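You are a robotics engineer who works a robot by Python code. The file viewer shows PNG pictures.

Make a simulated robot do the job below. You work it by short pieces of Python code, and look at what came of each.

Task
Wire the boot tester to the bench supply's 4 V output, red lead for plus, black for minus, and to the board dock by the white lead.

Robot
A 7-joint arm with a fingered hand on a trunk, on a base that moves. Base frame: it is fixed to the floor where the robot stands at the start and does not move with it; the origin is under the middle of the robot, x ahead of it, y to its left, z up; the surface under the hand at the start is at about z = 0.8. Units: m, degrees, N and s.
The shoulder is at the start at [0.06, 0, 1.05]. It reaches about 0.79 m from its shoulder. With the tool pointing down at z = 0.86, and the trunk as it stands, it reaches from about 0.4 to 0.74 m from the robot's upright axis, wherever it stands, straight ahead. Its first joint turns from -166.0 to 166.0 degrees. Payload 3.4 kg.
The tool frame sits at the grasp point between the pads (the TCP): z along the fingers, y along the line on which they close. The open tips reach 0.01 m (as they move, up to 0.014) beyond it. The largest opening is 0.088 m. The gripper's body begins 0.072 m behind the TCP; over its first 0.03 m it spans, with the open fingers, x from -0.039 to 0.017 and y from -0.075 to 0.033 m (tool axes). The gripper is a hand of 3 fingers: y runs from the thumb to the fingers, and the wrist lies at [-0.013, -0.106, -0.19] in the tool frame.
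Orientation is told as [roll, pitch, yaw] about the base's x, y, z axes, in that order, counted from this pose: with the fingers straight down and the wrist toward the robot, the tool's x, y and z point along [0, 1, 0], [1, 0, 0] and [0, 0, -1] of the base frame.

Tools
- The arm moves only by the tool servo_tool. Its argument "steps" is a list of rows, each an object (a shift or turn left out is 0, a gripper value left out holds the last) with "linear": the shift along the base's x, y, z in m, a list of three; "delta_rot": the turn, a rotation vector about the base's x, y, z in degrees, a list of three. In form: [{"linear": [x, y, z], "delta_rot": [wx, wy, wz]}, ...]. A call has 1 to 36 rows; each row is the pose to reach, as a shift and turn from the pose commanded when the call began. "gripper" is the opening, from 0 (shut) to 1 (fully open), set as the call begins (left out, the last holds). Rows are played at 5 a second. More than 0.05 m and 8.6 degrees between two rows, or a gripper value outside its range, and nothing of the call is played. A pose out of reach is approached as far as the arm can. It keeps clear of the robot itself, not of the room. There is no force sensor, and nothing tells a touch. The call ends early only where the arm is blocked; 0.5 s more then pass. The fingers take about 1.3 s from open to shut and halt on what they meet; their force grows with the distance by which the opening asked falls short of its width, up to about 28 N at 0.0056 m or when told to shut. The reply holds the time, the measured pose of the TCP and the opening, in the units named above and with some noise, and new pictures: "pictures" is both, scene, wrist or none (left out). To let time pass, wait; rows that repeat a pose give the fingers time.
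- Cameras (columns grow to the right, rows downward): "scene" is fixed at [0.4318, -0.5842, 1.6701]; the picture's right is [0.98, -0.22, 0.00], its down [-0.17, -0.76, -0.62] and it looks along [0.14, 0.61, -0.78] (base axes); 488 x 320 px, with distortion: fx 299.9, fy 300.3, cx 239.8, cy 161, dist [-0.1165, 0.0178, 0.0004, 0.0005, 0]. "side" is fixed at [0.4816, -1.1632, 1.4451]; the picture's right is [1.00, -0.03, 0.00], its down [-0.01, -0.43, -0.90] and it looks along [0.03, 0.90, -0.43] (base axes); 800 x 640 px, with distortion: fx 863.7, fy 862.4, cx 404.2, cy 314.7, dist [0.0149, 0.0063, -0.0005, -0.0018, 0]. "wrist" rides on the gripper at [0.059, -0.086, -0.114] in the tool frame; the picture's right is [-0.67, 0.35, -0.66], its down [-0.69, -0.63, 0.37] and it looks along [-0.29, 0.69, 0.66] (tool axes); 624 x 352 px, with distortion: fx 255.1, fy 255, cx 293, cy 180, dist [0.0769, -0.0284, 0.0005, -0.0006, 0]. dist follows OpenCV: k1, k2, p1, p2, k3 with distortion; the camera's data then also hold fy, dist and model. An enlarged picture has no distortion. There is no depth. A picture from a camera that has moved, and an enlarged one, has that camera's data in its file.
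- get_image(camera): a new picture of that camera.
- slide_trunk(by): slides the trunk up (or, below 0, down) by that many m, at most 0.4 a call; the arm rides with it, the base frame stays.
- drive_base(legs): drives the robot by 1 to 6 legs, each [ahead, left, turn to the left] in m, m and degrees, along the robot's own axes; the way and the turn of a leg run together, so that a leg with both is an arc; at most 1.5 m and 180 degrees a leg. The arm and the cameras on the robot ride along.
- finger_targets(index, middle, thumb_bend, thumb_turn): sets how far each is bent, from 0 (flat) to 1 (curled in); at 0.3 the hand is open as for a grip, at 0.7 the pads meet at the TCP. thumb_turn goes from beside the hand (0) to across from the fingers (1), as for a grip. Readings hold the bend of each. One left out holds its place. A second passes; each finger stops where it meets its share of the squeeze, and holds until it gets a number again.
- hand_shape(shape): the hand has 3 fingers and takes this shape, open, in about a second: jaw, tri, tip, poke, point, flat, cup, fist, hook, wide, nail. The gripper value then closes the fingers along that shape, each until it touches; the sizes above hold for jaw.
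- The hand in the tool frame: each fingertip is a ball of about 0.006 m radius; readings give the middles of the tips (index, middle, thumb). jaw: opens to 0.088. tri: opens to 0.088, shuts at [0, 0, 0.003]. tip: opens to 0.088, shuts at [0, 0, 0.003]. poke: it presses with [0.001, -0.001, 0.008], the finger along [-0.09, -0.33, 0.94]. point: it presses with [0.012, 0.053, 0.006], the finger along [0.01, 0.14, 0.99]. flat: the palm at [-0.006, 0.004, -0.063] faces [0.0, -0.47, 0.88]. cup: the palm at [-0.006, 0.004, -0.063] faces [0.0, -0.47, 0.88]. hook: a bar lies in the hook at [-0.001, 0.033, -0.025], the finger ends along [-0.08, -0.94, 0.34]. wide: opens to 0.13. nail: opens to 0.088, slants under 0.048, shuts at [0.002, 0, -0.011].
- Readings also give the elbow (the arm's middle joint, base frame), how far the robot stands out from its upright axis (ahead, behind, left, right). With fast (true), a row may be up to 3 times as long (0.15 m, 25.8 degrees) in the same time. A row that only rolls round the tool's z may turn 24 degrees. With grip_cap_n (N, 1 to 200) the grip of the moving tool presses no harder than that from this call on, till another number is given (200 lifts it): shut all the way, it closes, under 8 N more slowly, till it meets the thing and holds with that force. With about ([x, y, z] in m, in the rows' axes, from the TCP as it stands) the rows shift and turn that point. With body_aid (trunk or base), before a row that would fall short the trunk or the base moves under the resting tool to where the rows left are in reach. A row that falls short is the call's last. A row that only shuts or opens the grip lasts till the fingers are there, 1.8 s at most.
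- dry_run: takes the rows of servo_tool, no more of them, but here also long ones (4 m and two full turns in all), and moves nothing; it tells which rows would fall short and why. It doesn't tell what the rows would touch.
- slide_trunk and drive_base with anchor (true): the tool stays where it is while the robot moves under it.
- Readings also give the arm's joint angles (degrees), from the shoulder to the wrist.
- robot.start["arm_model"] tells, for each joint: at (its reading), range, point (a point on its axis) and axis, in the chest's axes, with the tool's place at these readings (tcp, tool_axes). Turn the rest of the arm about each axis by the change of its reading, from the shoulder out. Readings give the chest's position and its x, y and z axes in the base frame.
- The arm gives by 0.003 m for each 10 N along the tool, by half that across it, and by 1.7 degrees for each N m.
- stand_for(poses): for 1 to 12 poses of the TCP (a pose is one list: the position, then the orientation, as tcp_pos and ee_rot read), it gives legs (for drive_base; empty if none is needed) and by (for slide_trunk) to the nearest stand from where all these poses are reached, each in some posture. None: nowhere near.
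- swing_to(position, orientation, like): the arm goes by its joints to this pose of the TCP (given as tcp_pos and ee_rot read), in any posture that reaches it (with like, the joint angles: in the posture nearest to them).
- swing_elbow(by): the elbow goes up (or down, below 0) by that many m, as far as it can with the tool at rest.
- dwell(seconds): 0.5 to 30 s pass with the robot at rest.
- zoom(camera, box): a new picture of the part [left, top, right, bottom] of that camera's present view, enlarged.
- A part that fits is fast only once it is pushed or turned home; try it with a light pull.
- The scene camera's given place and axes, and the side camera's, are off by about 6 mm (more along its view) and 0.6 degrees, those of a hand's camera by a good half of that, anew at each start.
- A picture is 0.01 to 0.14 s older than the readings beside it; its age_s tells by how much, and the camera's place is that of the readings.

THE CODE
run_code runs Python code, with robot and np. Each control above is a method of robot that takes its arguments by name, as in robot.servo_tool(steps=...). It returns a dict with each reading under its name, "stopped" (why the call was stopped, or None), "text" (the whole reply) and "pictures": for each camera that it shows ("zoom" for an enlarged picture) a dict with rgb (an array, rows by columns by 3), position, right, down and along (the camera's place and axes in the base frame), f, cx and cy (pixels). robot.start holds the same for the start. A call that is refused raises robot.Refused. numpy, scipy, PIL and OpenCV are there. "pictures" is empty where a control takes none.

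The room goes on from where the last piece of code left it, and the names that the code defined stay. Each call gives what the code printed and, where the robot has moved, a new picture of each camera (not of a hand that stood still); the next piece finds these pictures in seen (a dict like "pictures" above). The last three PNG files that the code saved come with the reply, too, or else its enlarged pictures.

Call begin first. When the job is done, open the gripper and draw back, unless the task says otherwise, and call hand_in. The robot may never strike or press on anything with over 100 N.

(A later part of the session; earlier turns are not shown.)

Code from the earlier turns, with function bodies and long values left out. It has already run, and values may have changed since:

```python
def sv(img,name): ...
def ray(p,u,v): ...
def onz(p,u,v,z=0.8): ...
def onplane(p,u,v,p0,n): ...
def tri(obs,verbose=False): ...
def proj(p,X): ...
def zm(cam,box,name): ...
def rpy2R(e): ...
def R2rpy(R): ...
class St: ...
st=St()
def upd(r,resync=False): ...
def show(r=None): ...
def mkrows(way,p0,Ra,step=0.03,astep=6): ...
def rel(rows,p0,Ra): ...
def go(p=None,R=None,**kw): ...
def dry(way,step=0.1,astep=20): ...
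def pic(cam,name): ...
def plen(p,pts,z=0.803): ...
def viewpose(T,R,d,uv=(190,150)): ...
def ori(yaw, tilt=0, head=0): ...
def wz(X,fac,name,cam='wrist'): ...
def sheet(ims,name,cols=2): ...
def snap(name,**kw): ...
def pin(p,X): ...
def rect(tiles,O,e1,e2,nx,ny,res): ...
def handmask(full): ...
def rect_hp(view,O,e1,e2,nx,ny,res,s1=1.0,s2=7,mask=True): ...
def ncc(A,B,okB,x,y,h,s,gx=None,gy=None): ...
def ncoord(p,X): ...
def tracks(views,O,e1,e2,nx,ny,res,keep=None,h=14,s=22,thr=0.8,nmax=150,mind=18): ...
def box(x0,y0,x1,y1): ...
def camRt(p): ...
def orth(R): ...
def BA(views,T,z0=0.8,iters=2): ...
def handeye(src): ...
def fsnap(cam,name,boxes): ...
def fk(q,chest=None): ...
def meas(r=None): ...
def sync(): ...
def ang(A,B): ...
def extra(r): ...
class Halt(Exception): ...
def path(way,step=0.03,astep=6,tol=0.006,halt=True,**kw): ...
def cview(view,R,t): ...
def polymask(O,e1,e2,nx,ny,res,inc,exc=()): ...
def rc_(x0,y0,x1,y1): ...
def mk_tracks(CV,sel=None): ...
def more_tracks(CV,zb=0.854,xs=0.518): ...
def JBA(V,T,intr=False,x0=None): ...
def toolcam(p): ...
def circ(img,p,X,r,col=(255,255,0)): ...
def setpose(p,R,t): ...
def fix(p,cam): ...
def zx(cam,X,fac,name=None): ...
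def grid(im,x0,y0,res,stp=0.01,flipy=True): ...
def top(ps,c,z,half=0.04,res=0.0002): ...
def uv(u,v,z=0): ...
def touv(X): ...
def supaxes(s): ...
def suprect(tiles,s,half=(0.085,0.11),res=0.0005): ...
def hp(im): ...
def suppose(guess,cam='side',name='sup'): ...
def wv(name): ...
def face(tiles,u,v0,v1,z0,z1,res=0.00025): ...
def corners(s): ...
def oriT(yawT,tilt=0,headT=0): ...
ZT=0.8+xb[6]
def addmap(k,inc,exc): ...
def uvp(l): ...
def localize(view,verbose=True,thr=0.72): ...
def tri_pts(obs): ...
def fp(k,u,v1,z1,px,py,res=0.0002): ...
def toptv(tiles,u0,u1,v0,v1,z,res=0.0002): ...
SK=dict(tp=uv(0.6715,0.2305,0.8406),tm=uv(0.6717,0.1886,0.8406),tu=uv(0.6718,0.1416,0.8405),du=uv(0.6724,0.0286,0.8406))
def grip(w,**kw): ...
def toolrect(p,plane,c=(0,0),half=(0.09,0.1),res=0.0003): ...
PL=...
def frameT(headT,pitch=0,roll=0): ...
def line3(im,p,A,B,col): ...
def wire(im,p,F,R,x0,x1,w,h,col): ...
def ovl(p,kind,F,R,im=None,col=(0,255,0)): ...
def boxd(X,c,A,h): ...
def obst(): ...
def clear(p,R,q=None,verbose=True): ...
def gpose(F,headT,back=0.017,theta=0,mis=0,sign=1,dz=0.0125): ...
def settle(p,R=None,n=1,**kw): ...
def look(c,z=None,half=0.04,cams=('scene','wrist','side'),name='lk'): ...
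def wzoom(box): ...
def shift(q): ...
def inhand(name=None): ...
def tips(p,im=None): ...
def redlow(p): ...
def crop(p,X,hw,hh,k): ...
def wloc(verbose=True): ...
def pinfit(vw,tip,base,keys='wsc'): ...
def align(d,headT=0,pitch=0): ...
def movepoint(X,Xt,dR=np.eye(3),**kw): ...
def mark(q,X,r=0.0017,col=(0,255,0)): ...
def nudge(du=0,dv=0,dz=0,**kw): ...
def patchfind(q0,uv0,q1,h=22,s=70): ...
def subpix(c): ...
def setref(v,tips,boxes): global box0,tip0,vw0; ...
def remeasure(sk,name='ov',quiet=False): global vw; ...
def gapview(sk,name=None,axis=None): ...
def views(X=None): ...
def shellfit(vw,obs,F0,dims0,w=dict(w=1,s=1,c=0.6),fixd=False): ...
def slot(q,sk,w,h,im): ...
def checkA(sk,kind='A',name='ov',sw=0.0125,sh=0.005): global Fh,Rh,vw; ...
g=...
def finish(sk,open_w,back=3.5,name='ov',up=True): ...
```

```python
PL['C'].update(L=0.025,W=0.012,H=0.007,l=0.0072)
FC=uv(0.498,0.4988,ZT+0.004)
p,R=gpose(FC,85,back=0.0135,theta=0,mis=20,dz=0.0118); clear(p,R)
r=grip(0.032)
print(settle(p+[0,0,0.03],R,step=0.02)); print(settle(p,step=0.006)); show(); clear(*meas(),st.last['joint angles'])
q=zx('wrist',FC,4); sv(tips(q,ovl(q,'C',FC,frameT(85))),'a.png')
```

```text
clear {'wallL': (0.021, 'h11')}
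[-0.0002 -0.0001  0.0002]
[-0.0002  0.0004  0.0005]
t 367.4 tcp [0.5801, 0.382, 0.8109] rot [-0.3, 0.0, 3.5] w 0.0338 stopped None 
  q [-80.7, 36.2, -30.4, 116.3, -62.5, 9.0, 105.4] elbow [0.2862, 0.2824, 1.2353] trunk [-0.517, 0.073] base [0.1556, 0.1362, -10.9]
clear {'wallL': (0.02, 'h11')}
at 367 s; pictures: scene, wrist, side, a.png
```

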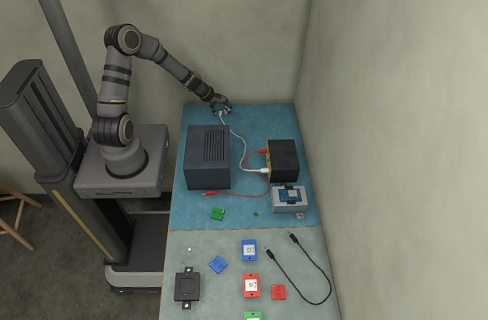

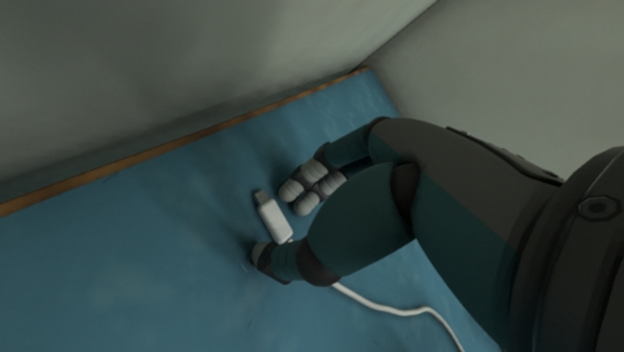

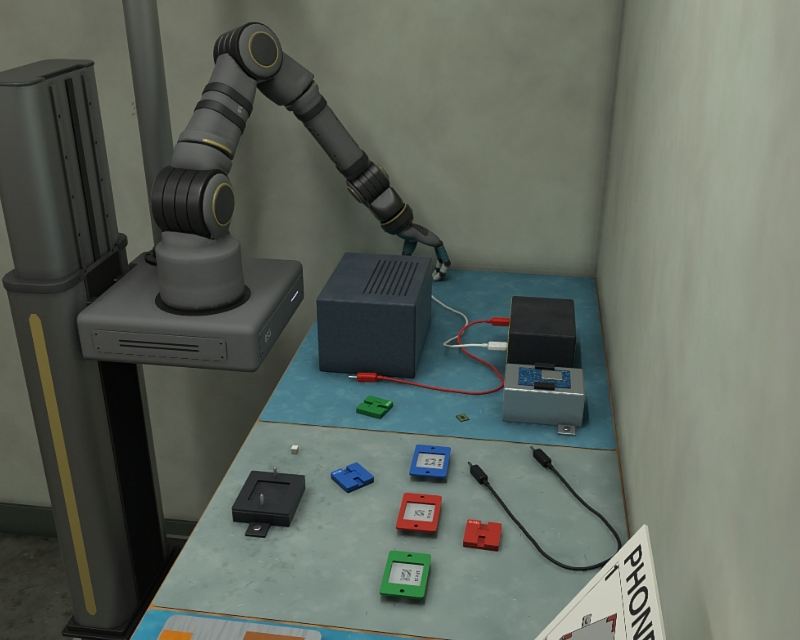

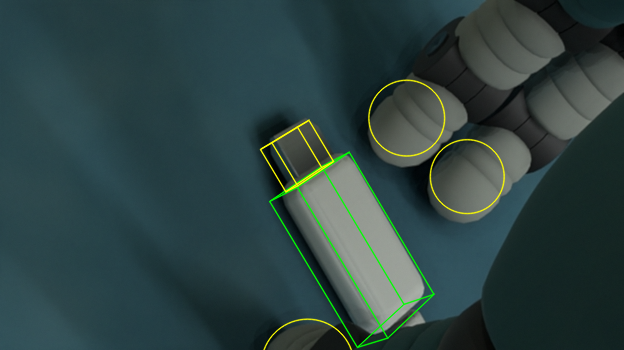

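```python
r=nudge(0,0,-0.6); print(r['tcp_pos'])
r=grip(0.014,grip_cap_n=6); r=upd(robot.dwell(seconds=0.7)); print(r['gripper_width'],r['fingertips']); i0=tips(inhand())
r=nudge(0,0,-0.8)
r=grip(0.0,grip_cap_n=6); r=upd(robot.dwell(seconds=1.5)); print(r['tcp_pos'],r['gripper_width'],r['fingertips']); i1=tips(inhand())
go(st.p+uv(0,-0.008,0.014),step=0.004); r=upd(robot.dwell(seconds=1)); print(r['tcp_pos'],r['gripper_width'],r['fingertips']); i2=tips(inhand())
sheet([i0,i1,i2],'ov')
```

```text
[0.58, 0.3821, 0.8113]
0.0136 [[0.0057, 0.012, 0.0038], [-0.0087, 0.0124, 0.0037], [0.0001, -0.012, 0.0018]]
[0.5815, 0.3821, 0.809] 0.014 [[0.0048, 0.0098, 0.0043], [-0.0089, 0.0115, 0.0015], [0.0007, -0.0116, 0.0014]]
[0.5806, 0.375, 0.8208] 0.0138 [[0.0048, 0.0098, 0.0043], [-0.0089, 0.0115, 0.0015], [0.0007, -0.0116, 0.0014]]
at 376 s; pictures: scene, wrist, side, ov.png
```

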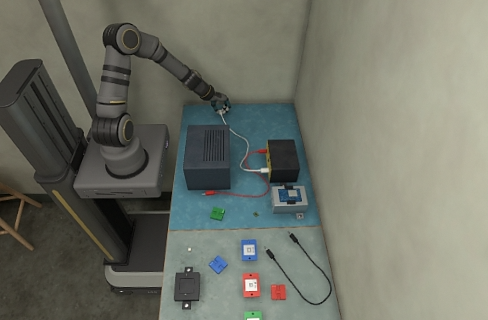

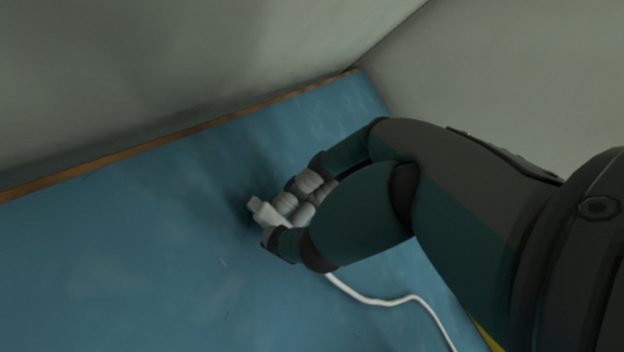

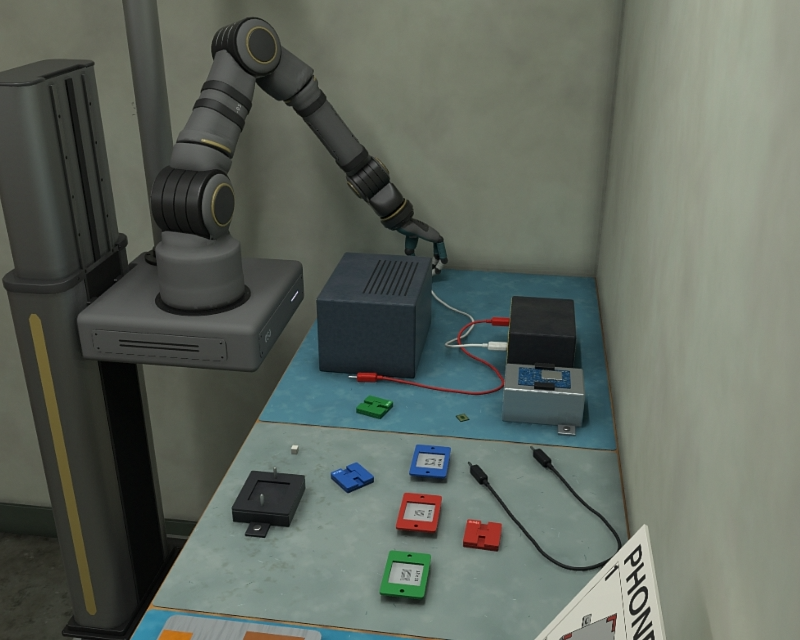

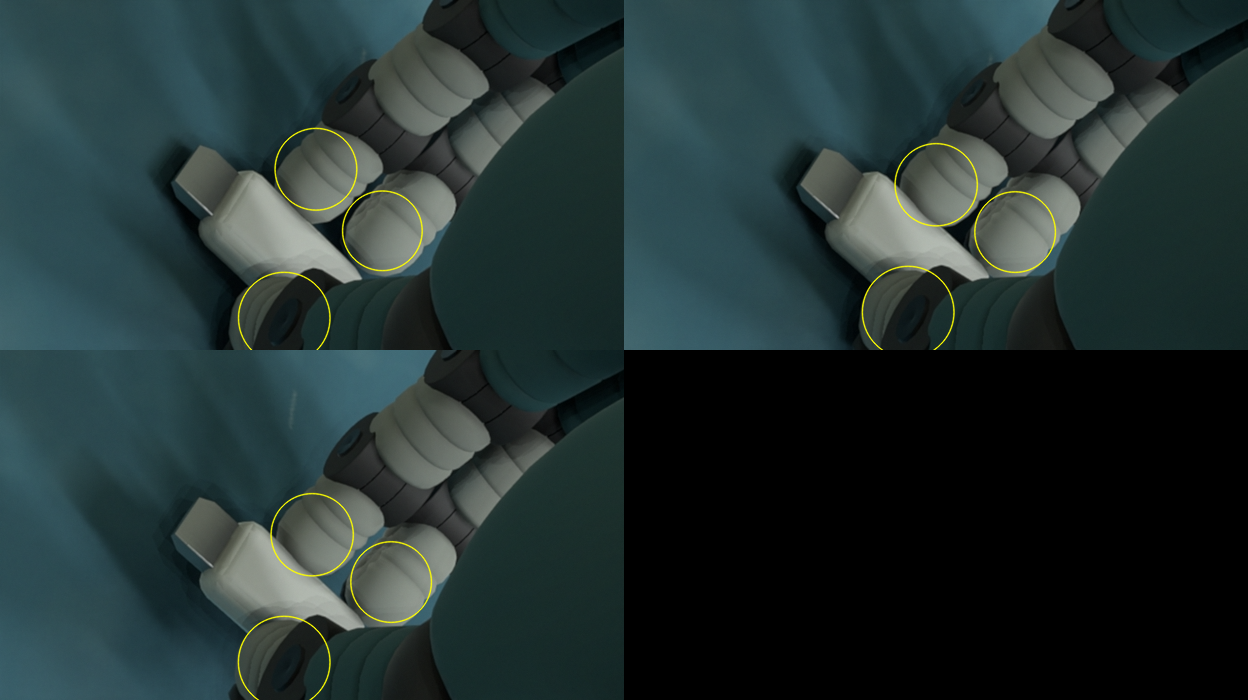

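```python
r=grip(0.0,grip_cap_n=9); ims=[]
for i in range(2):
    r=upd(robot.dwell(seconds=1)); print(r['gripper_width'],r['fingertips'],r['bend']); ims.append(tips(inhand()))
sheet(ims,'ov')
```

```text
0.0 [[0.0047, 0.0032, 0.0038], [-0.0082, 0.002, 0.0035], [-0.0013, -0.0038, 0.002]] [0.7, 0.71, 0.7, 1.0]
0.0 [[0.0047, 0.0032, 0.0038], [-0.0082, 0.002, 0.0035], [-0.0013, -0.0038, 0.002]] [0.7, 0.71, 0.7, 1.0]
at 379 s; pictures: scene, wrist, side, ov.png
```

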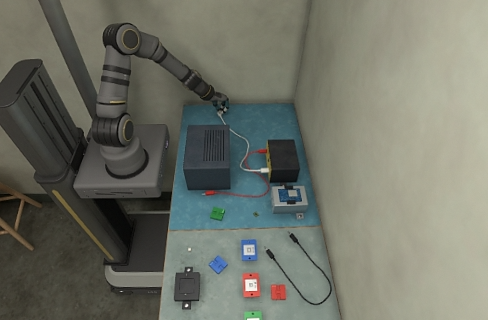

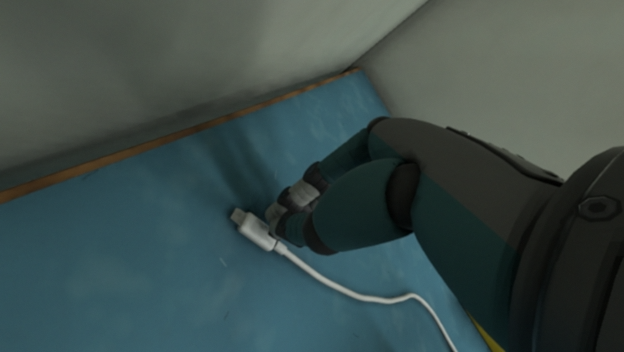

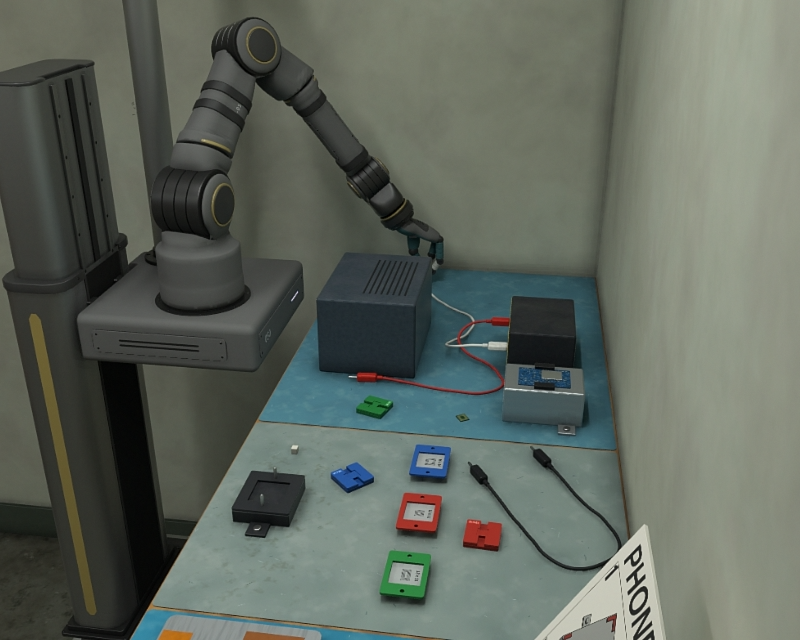

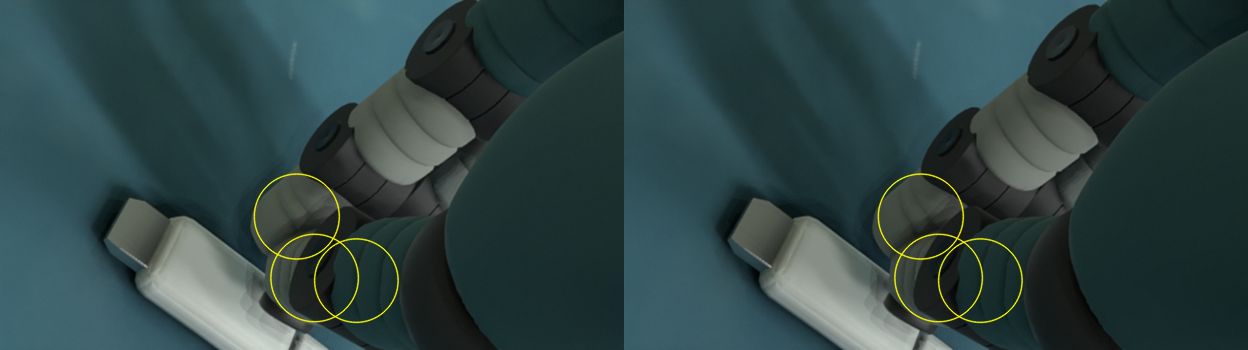

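```python
go(st.p+uv(0.015,-0.02,0.05),step=0.015)
r=upd(robot.hand_shape(shape='nail')); r=grip(0.023,grip_cap_n=5); r=upd(robot.dwell(seconds=0.5)); print(r['gripper_width'],r['fingertips'])
ps=look((0.497,0.48),z=ZT+0.0035,half=0.03,cams=('scene','wrist'))
```

```text
0.0236 [[0.002, 0.0171, -0.0112], [-0.006, -0.0028, -0.0389], [0.0005, -0.018, -0.0121]]
at 384 s; pictures: scene, wrist, side, lk.png
```

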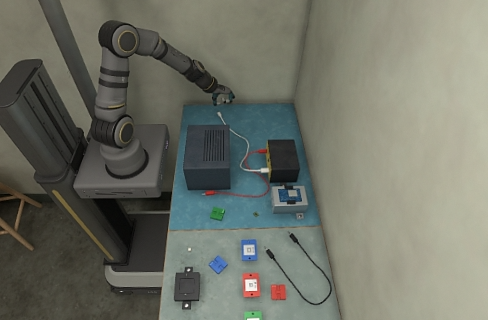

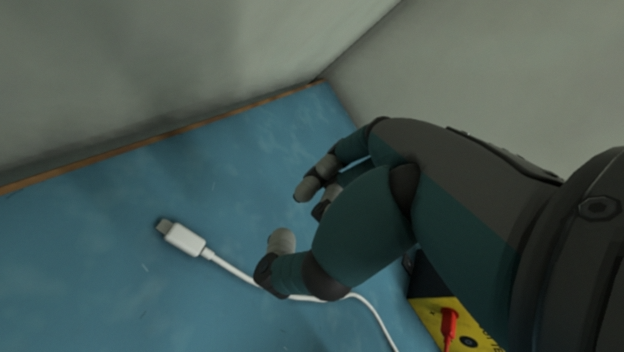

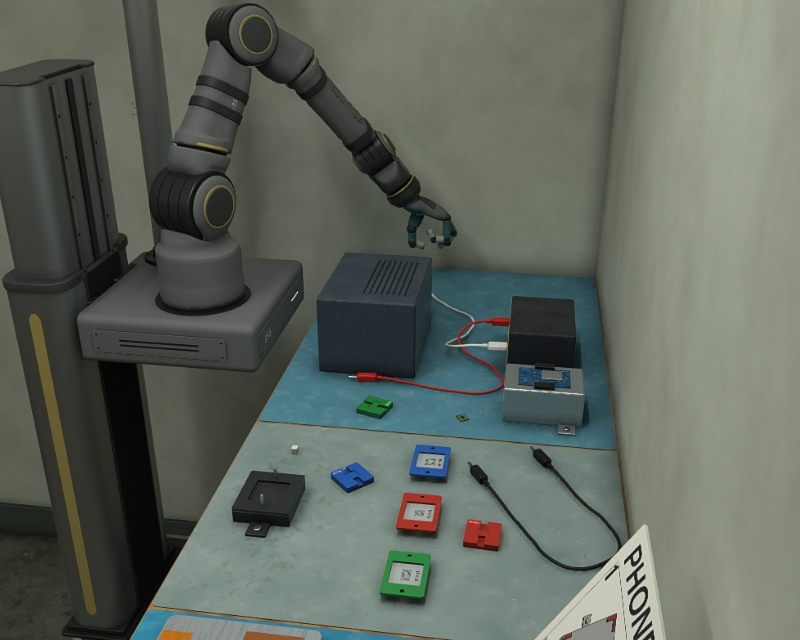

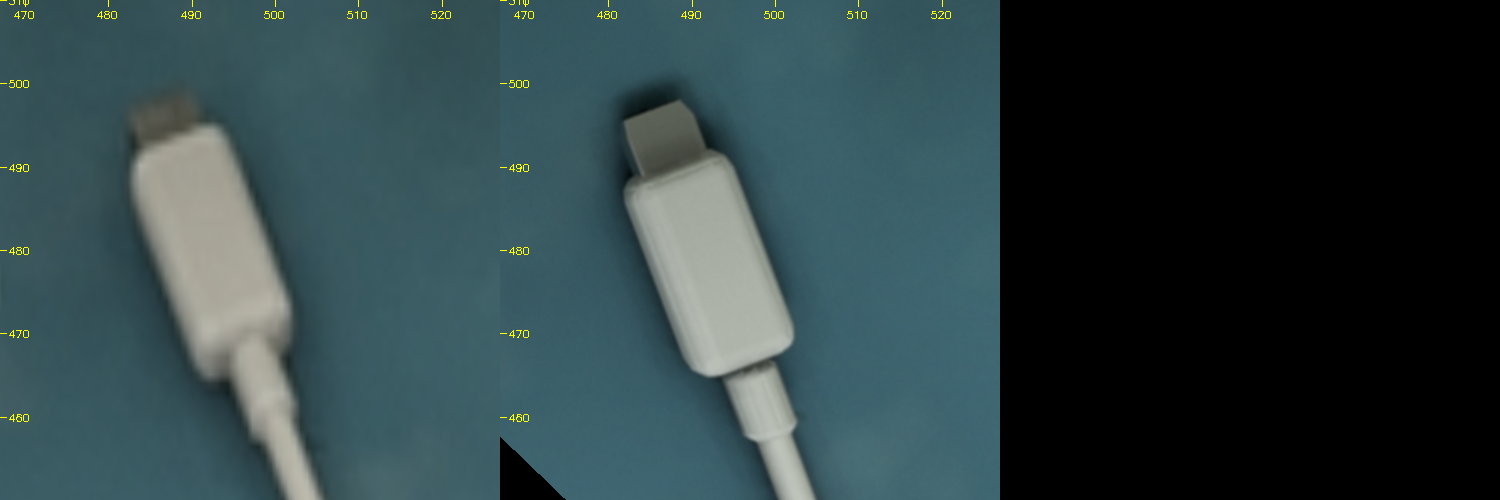

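```python
PL['C'].update(L=0.026,W=0.0125)
FC=uv(0.488,0.4912,ZT+0.004)
p,R=gpose(FC,110.5,back=0.0175,theta=0,dz=0.002); clear(p,R)
print(settle(p+[0,0,0.02],R,step=0.02)); print(settle(p,step=0.006)); show(); clear(*meas(),st.last['joint angles'])
ims=[tips(inhand())]
for i in range(4):
    r=nudge(0,0,-1.5); print(r['tcp_pos'],round(st.p[2],4),r['ee_rot'],r['fingertips'])
q=inhand(); ims.append(tips(q,ovl(q,'C',FC,frameT(110.5)))); sheet(ims,'ov')
```

```text
clear {'wallL': (0.042, 'h11')}
[-0.0002 -0.0012 -0.0003]
[-0.0007  0.0002  0.0003]
t 387.9 tcp [0.5749, 0.372, 0.8009] rot [-0.1, -0.2, 9.2] w 0.0237 stopped None 
  q [-92.5, 42.7, -45.4, 119.9, -63.1, -4.9, 107.5] elbow [0.2601, 0.3087, 1.2191] trunk [-0.517, 0.073] base [0.1556, 0.1362, -10.9]
clear {'wallL': (0.041, 'h11')}
[0.5771, 0.3729, 0.7983] 0.799 [-0.1, -0.2, 9.2] [[0.002, 0.0171, -0.0112], [-0.006, -0.0028, -0.0389], [0.0005, -0.018, -0.0121]]
[0.5752, 0.3707, 0.7975] 0.7975 [-0.1, -0.2, 9.2] [[0.002, 0.0171, -0.0112], [-0.006, -0.0028, -0.0389], [0.0005, -0.018, -0.0121]]
[0.5758, 0.3711, 0.794] 0.796 [-0.1, -0.2, 9.2] [[0.002, 0.0171, -0.0112], [-0.006, -0.0028, -0.0389], [0.0005, -0.018, -0.0121]]
[0.5756, 0.3711, 0.7937] 0.7945 [-0.1, -0.3, 9.2] [[0.0024, 0.0179, -0.011], [-0.006, -0.0028, -0.0389], [0.0005, -0.018, -0.0121]]
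at 392 s; pictures: scene, wrist, side, ov.png
```

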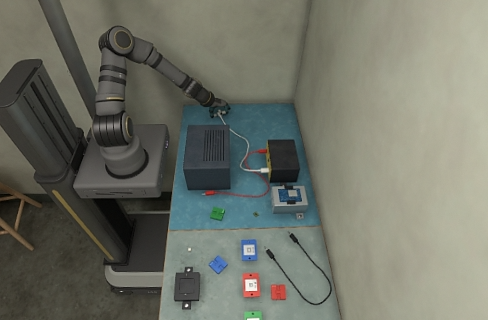

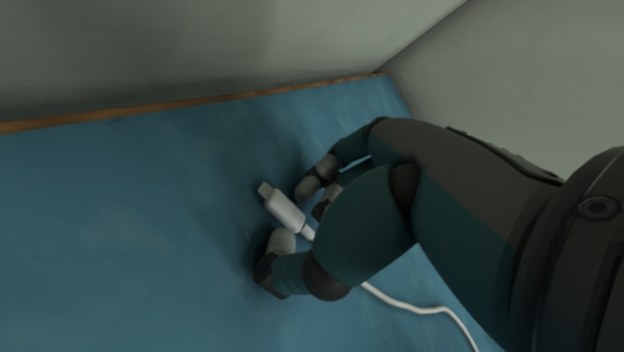

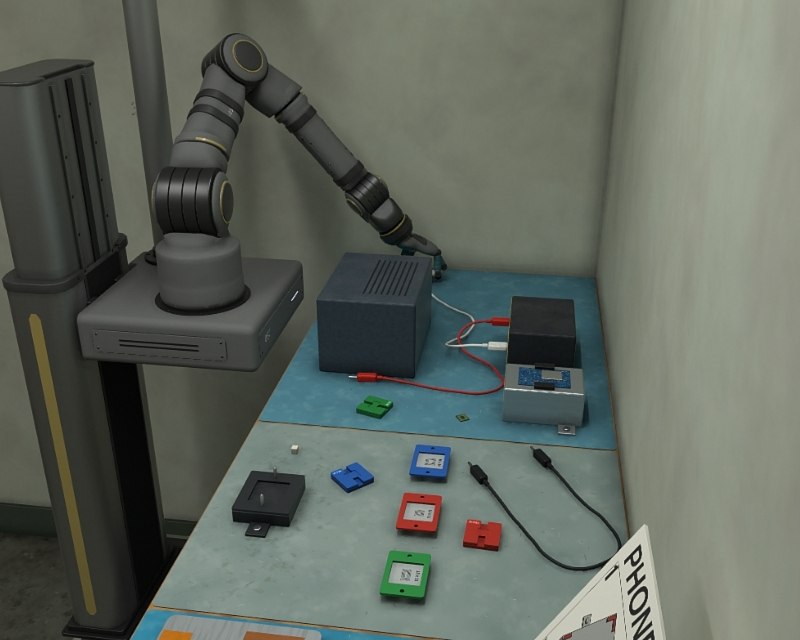

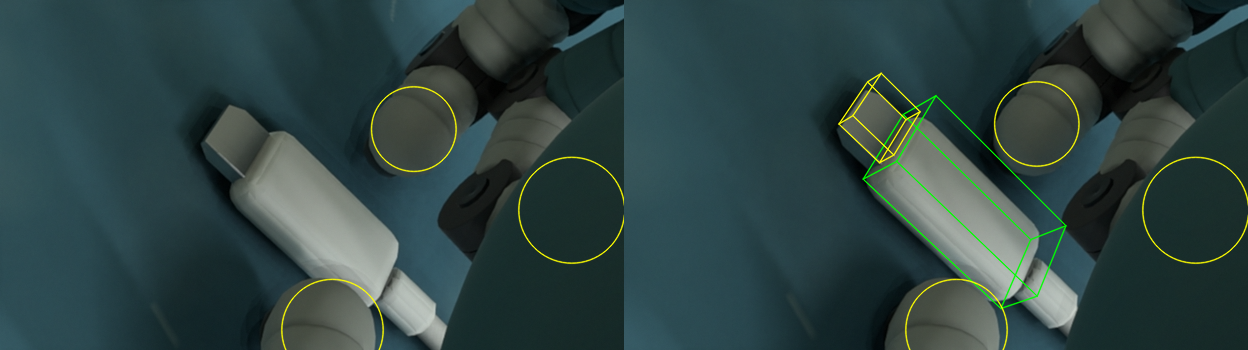

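```python
r=nudge(0,0,-0.7)
r=grip(0.0,grip_cap_n=5); r=upd(robot.dwell(seconds=1.5)); print(r['tcp_pos'],r['gripper_width'],r['fingertips']); i1=inhand()['rgb']
go(st.p+uv(0,-0.003,0.012),step=0.004); r=upd(robot.dwell(seconds=1)); print(r['tcp_pos'],r['gripper_width'],r['fingertips']); i2=inhand()['rgb']
r=upd(robot.dwell(seconds=3)); print(r['tcp_pos'],r['gripper_width'],r['fingertips']); i3=inhand()['rgb']
sheet([i1,i2,i3,zx('scene',st.p,6)['rgb']],'ov')
```

```text
[0.5772, 0.3713, 0.7946] 0.0093 [[0.0031, 0.0094, -0.011], [-0.0053, -0.003, -0.0468], [0.0026, -0.0125, -0.0117]]
[0.5752, 0.3695, 0.8048] 0.0087 [[0.0028, 0.0093, -0.0103], [-0.0073, -0.0017, -0.047], [0.0014, -0.0128, -0.0121]]
[0.5752, 0.3695, 0.8048] 0.0087 [[0.0028, 0.0093, -0.0103], [-0.0073, -0.0017, -0.047], [0.0014, -0.0128, -0.0121]]
at 401 s; pictures: scene, wrist, side, ov.png
```

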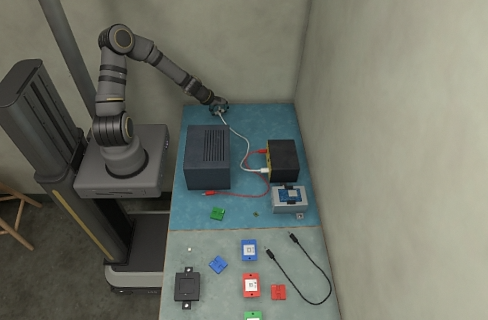

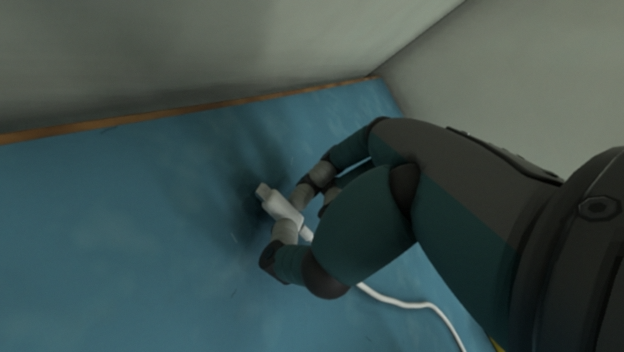

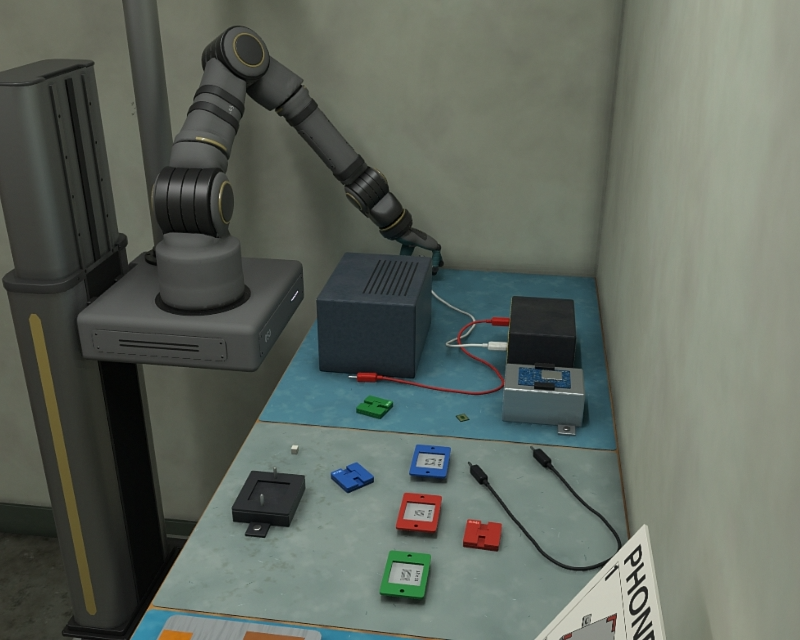

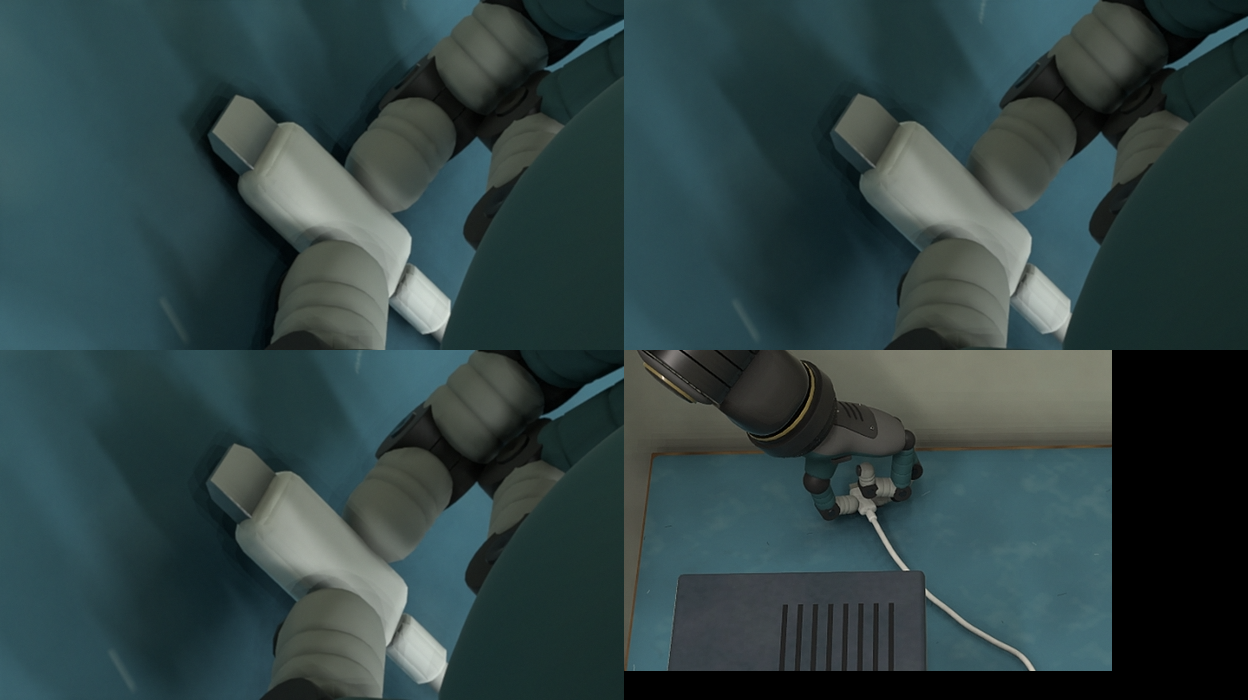

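```python
path([(uv(0.51,0.455,0.84),None),(uv(0.57,0.40,0.88),oriT(0))],step=0.008,astep=3); r=upd(robot.dwell(seconds=0.5)); print(r['gripper_width'],r['fingertips']); i1=inhand()['rgb']; show()
path([(uv(0.62,0.31,0.94),oriT(-45))],step=0.008,astep=3); r=upd(robot.dwell(seconds=0.5)); print(r['gripper_width'],r['fingertips']); i2=inhand()['rgb']; show()
sheet([i1,i2],'ov'); zx('side',uv(0.6,0.22,0.86),3,'b')
```

```text
0.0087 [[0.0028, 0.0093, -0.0103], [-0.0073, -0.0017, -0.047], [0.0014, -0.0128, -0.0121]]
t 405.8 tcp [0.6355, 0.2821, 0.8784] rot [-0.3, 0.2, -10.9] w 0.0087 stopped None 
  q [-53.7, 22.0, -16.4, 116.1, -52.4, 21.4, 86.1] elbow [0.3083, 0.2011, 1.2717] trunk [-0.517, 0.073] base [0.1556, 0.1362, -10.9]
0.0089 [[0.0033, 0.0094, -0.0101], [-0.0073, -0.0017, -0.047], [0.0014, -0.0128, -0.0121]]
t 409.8 tcp [0.6667, 0.1832, 0.9397] rot [0.2, 0.2, -55.9] w 0.0089 stopped None 
  q [-48.4, 24.4, -20.8, 100.0, -35.1, 52.1, 96.0] elbow [0.3268, 0.1949, 1.2696] trunk [-0.517, 0.073] base [0.1556, 0.1362, -10.9]
at 410 s; pictures: scene, wrist, side, ov.png, b.png
```

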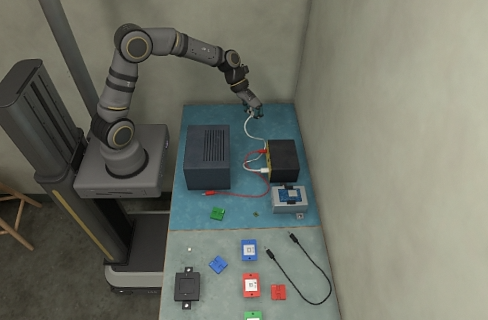

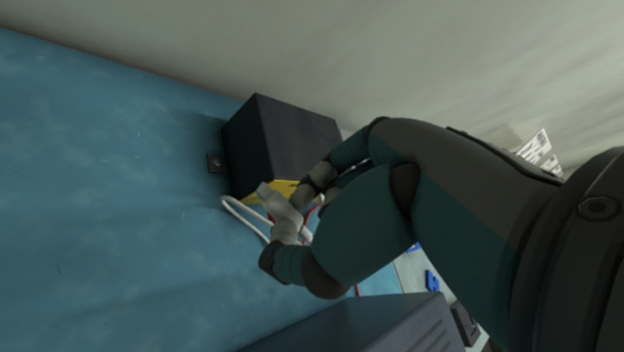

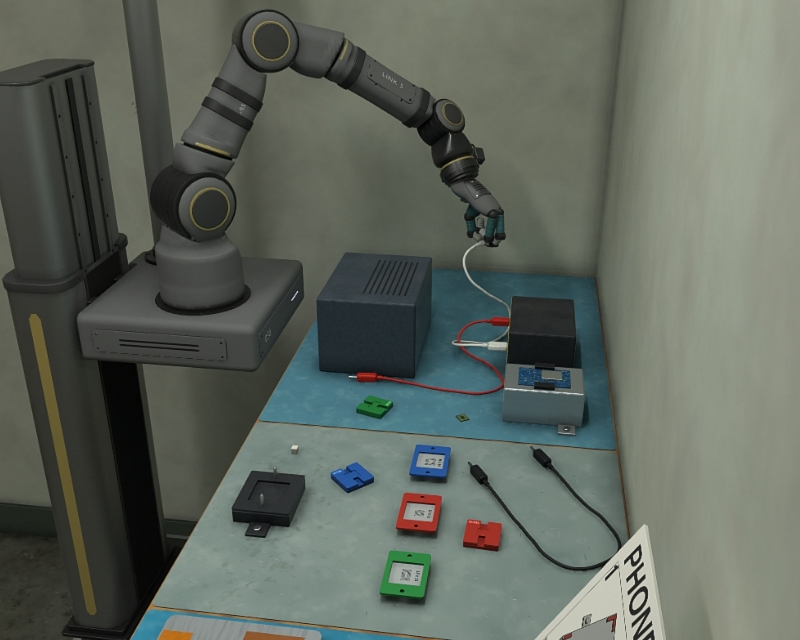

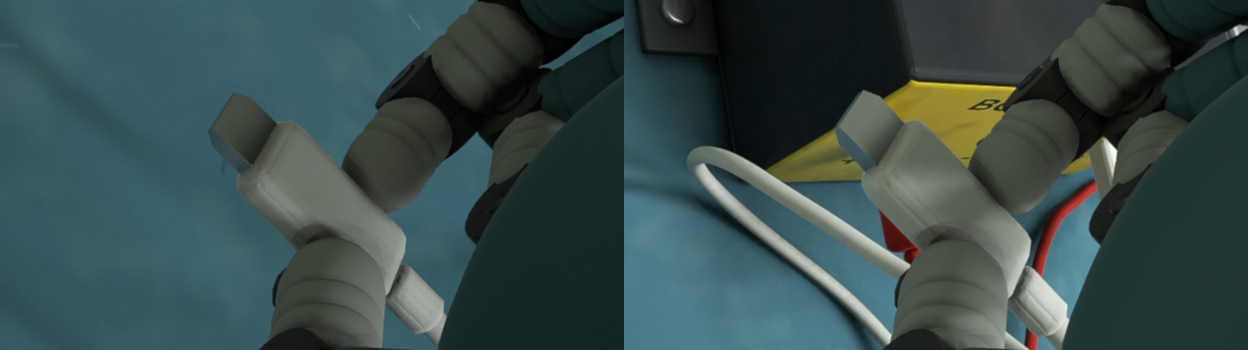

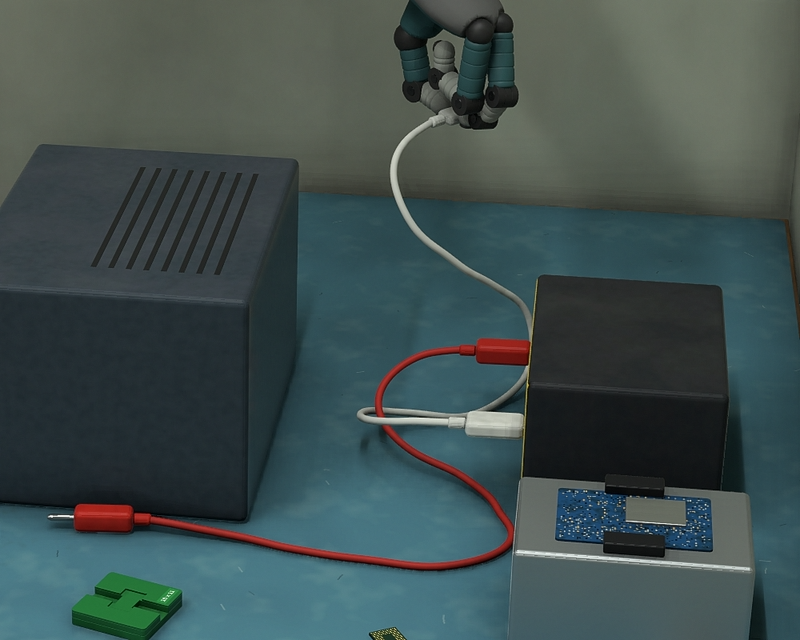

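```python
path([(uv(0.60,0.32,1.02),oriT(-60)),(uv(0.60,0.28,1.09),oriT(-75))],step=0.008,astep=3); r=upd(robot.dwell(seconds=0.5)); print(r['gripper_width']); i1=inhand('a')['rgb']; show()
zx('side',uv(0.6,0.22,0.93),2.4,'b'); zx('scene',uv(0.6,0.22,0.85),3.5,'c')
```

```text
0.0089
t 415.3 tcp [0.6428, 0.1588, 1.0893] rot [0.1, 0.0, -86.2] w 0.0089 stopped None 
  q [-47.7, 22.1, -24.4, 74.8, -27.4, 91.5, 100.7] elbow [0.3207, 0.1833, 1.2758] trunk [-0.517, 0.073] base [0.1556, 0.1362, -10.9]
at 415 s; pictures: scene, wrist, side, a.png, b.png, c.png
```

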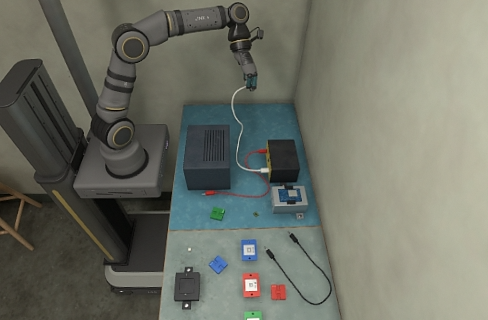

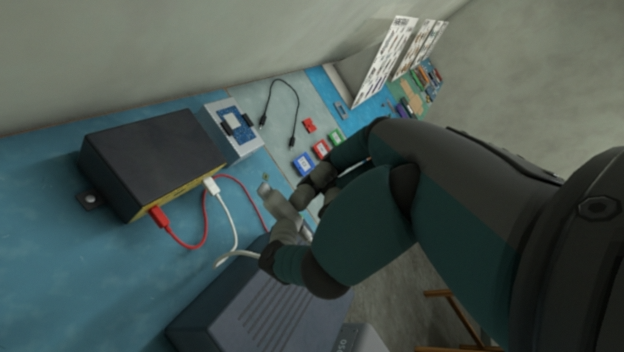

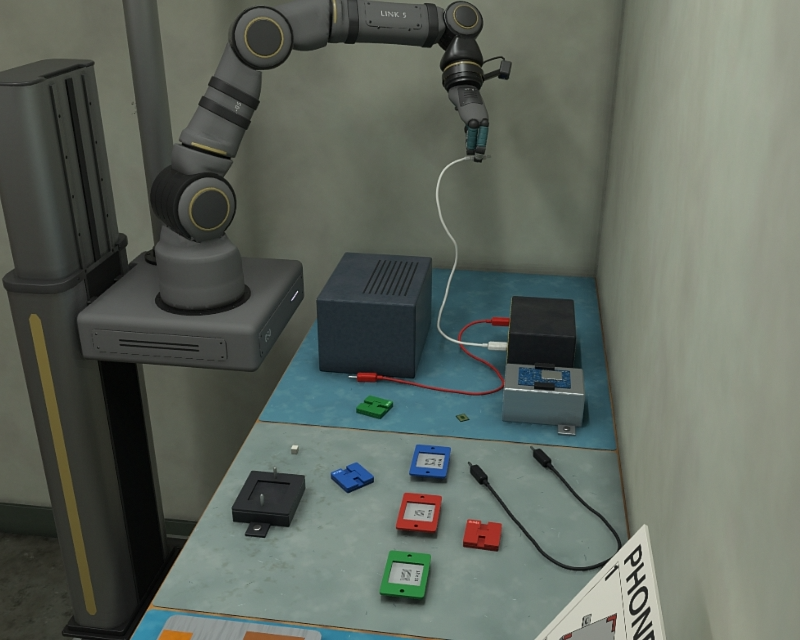

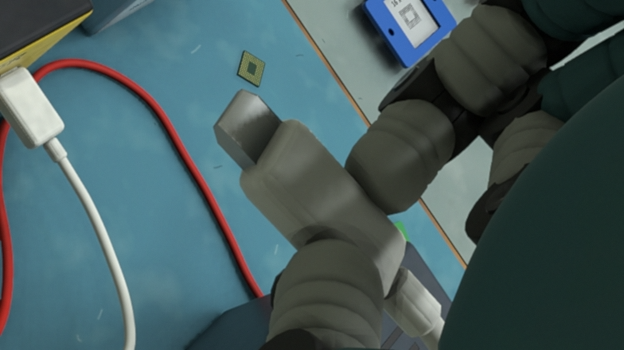

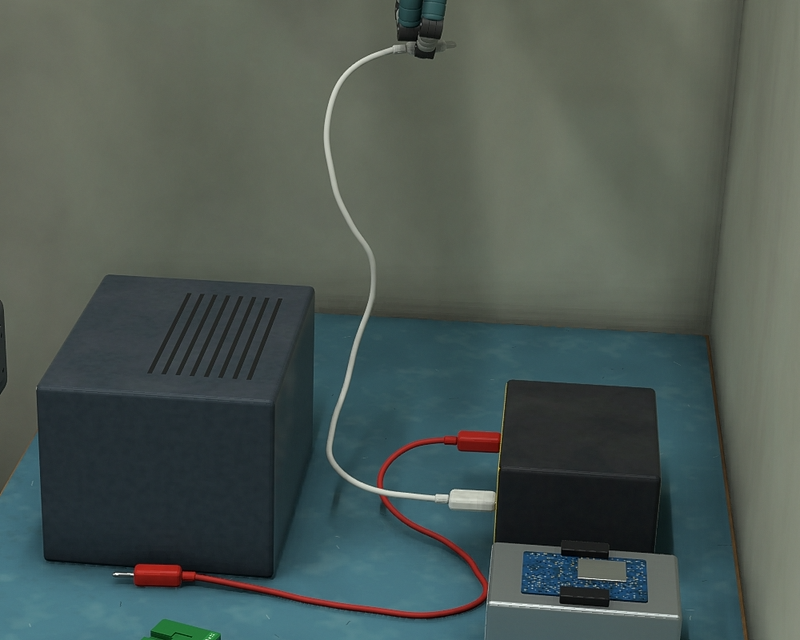

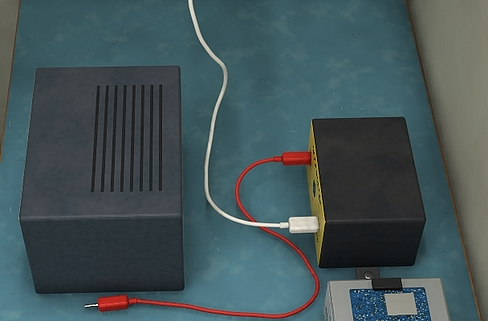

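```python
path([(uv(0.62,0.15,1.11),oriT(-90)),(uv(0.63,0.03,1.08),None),(uv(0.635,0.01,0.99),None)],step=0.01,astep=3); r=upd(robot.dwell(seconds=0.5)); print(r['gripper_width']); i1=inhand('a')['rgb']; show()
zx('side',uv(0.58,0.08,0.89),3,'b'); zx('scene',uv(0.58,0.08,0.85),3.5,'c')
```

```text
0.0079
t 424.9 tcp [0.6243, -0.1127, 0.9913] rot [0.2, -0.1, -101.3] w 0.0079 stopped None 
  q [-19.9, 28.6, -34.1, 87.1, -23.4, 63.9, 90.2] elbow [0.3609, 0.1249, 1.2609] trunk [-0.517, 0.073] base [0.1556, 0.1362, -10.9]
at 425 s; pictures: scene, wrist, side, a.png, b.png, c.png
```

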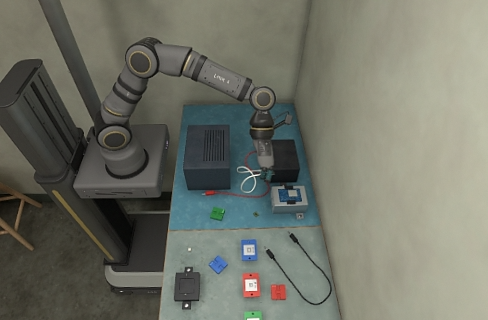

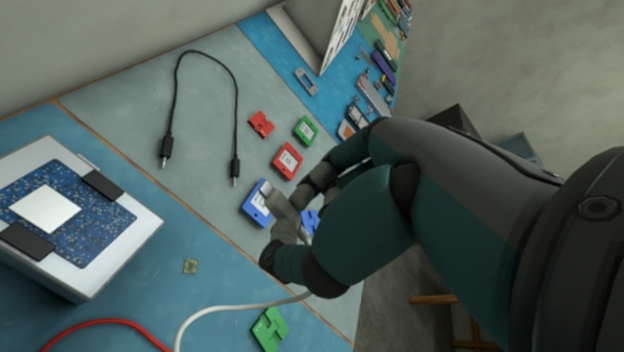

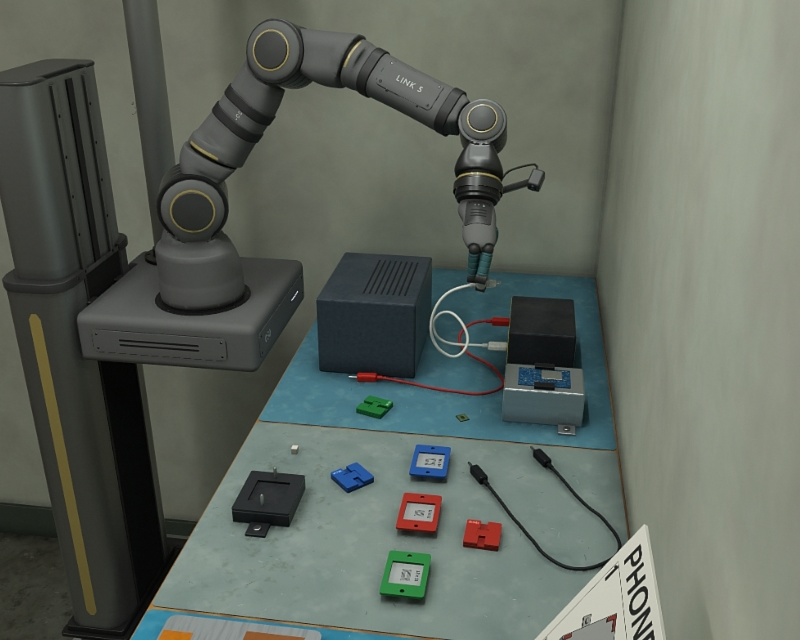

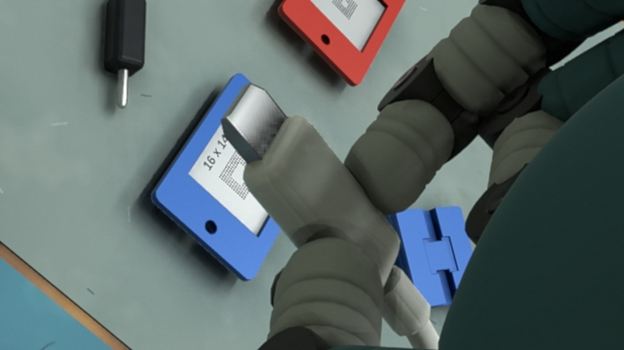

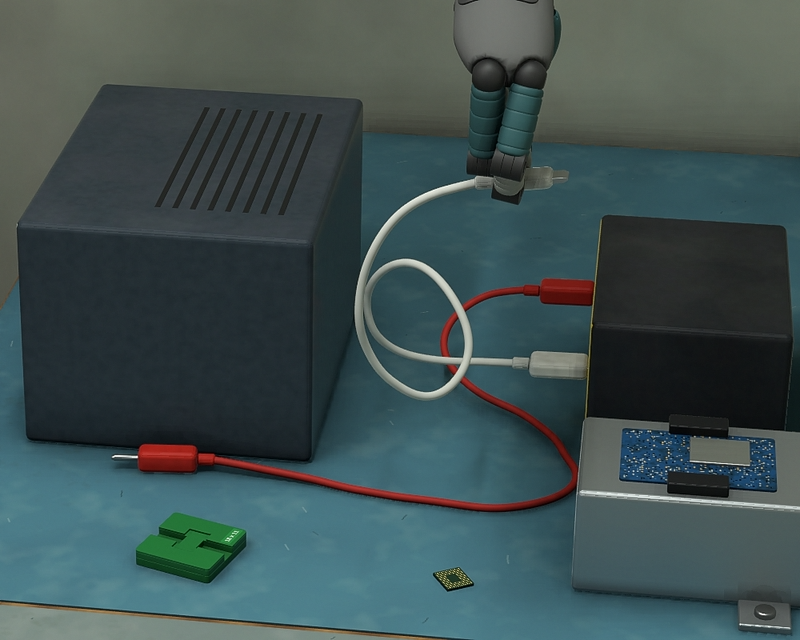

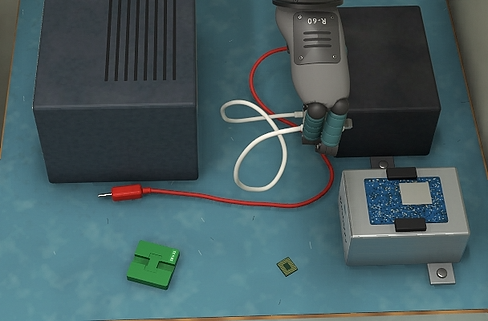

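```python
path([(uv(0.635,0.02,0.90),None),(uv(0.632,0.027,0.845),None)],step=0.008); r=upd(robot.dwell(seconds=1)); print(r['gripper_width'],r['fingertips']); show(); clear(st.p,st.R,r['joint angles'])
VOFF=np.array([0.016,0,-0.008])
vw=views(); Rc,tc=wloc(); vw['w']=setpose(vw['w'],Rc,tc)
sheet([vw[k]['rgb'] for k in 'wsc'],'ov',cols=3); zx('side',uv(0.58,0.08,0.85),3.5,'b')
```

```text
0.0087 [[0.0033, 0.0095, -0.0106], [-0.0073, -0.0017, -0.047], [0.0013, -0.0132, -0.0121]]
t 430.2 tcp [0.6254, -0.0955, 0.844] rot [0.2, -0.1, -101.3] w 0.0087 stopped None 
  q [-21.0, 43.8, -31.9, 94.9, -21.8, 46.3, 102.9] elbow [0.4096, 0.1393, 1.2116] trunk [-0.517, 0.073] base [0.1556, 0.1362, -10.9]
clear {'sup': (0.062, 'h8'), 'tes': (0.06, 'h5'), 'dock': (0.028, 'h0')}
loc n 51 in 33 rot [-0.03  0.02 -0.03] t [ 0.43 -0.96 -0.16]
at 430 s; pictures: scene, wrist, side, ov.png, b.png
```

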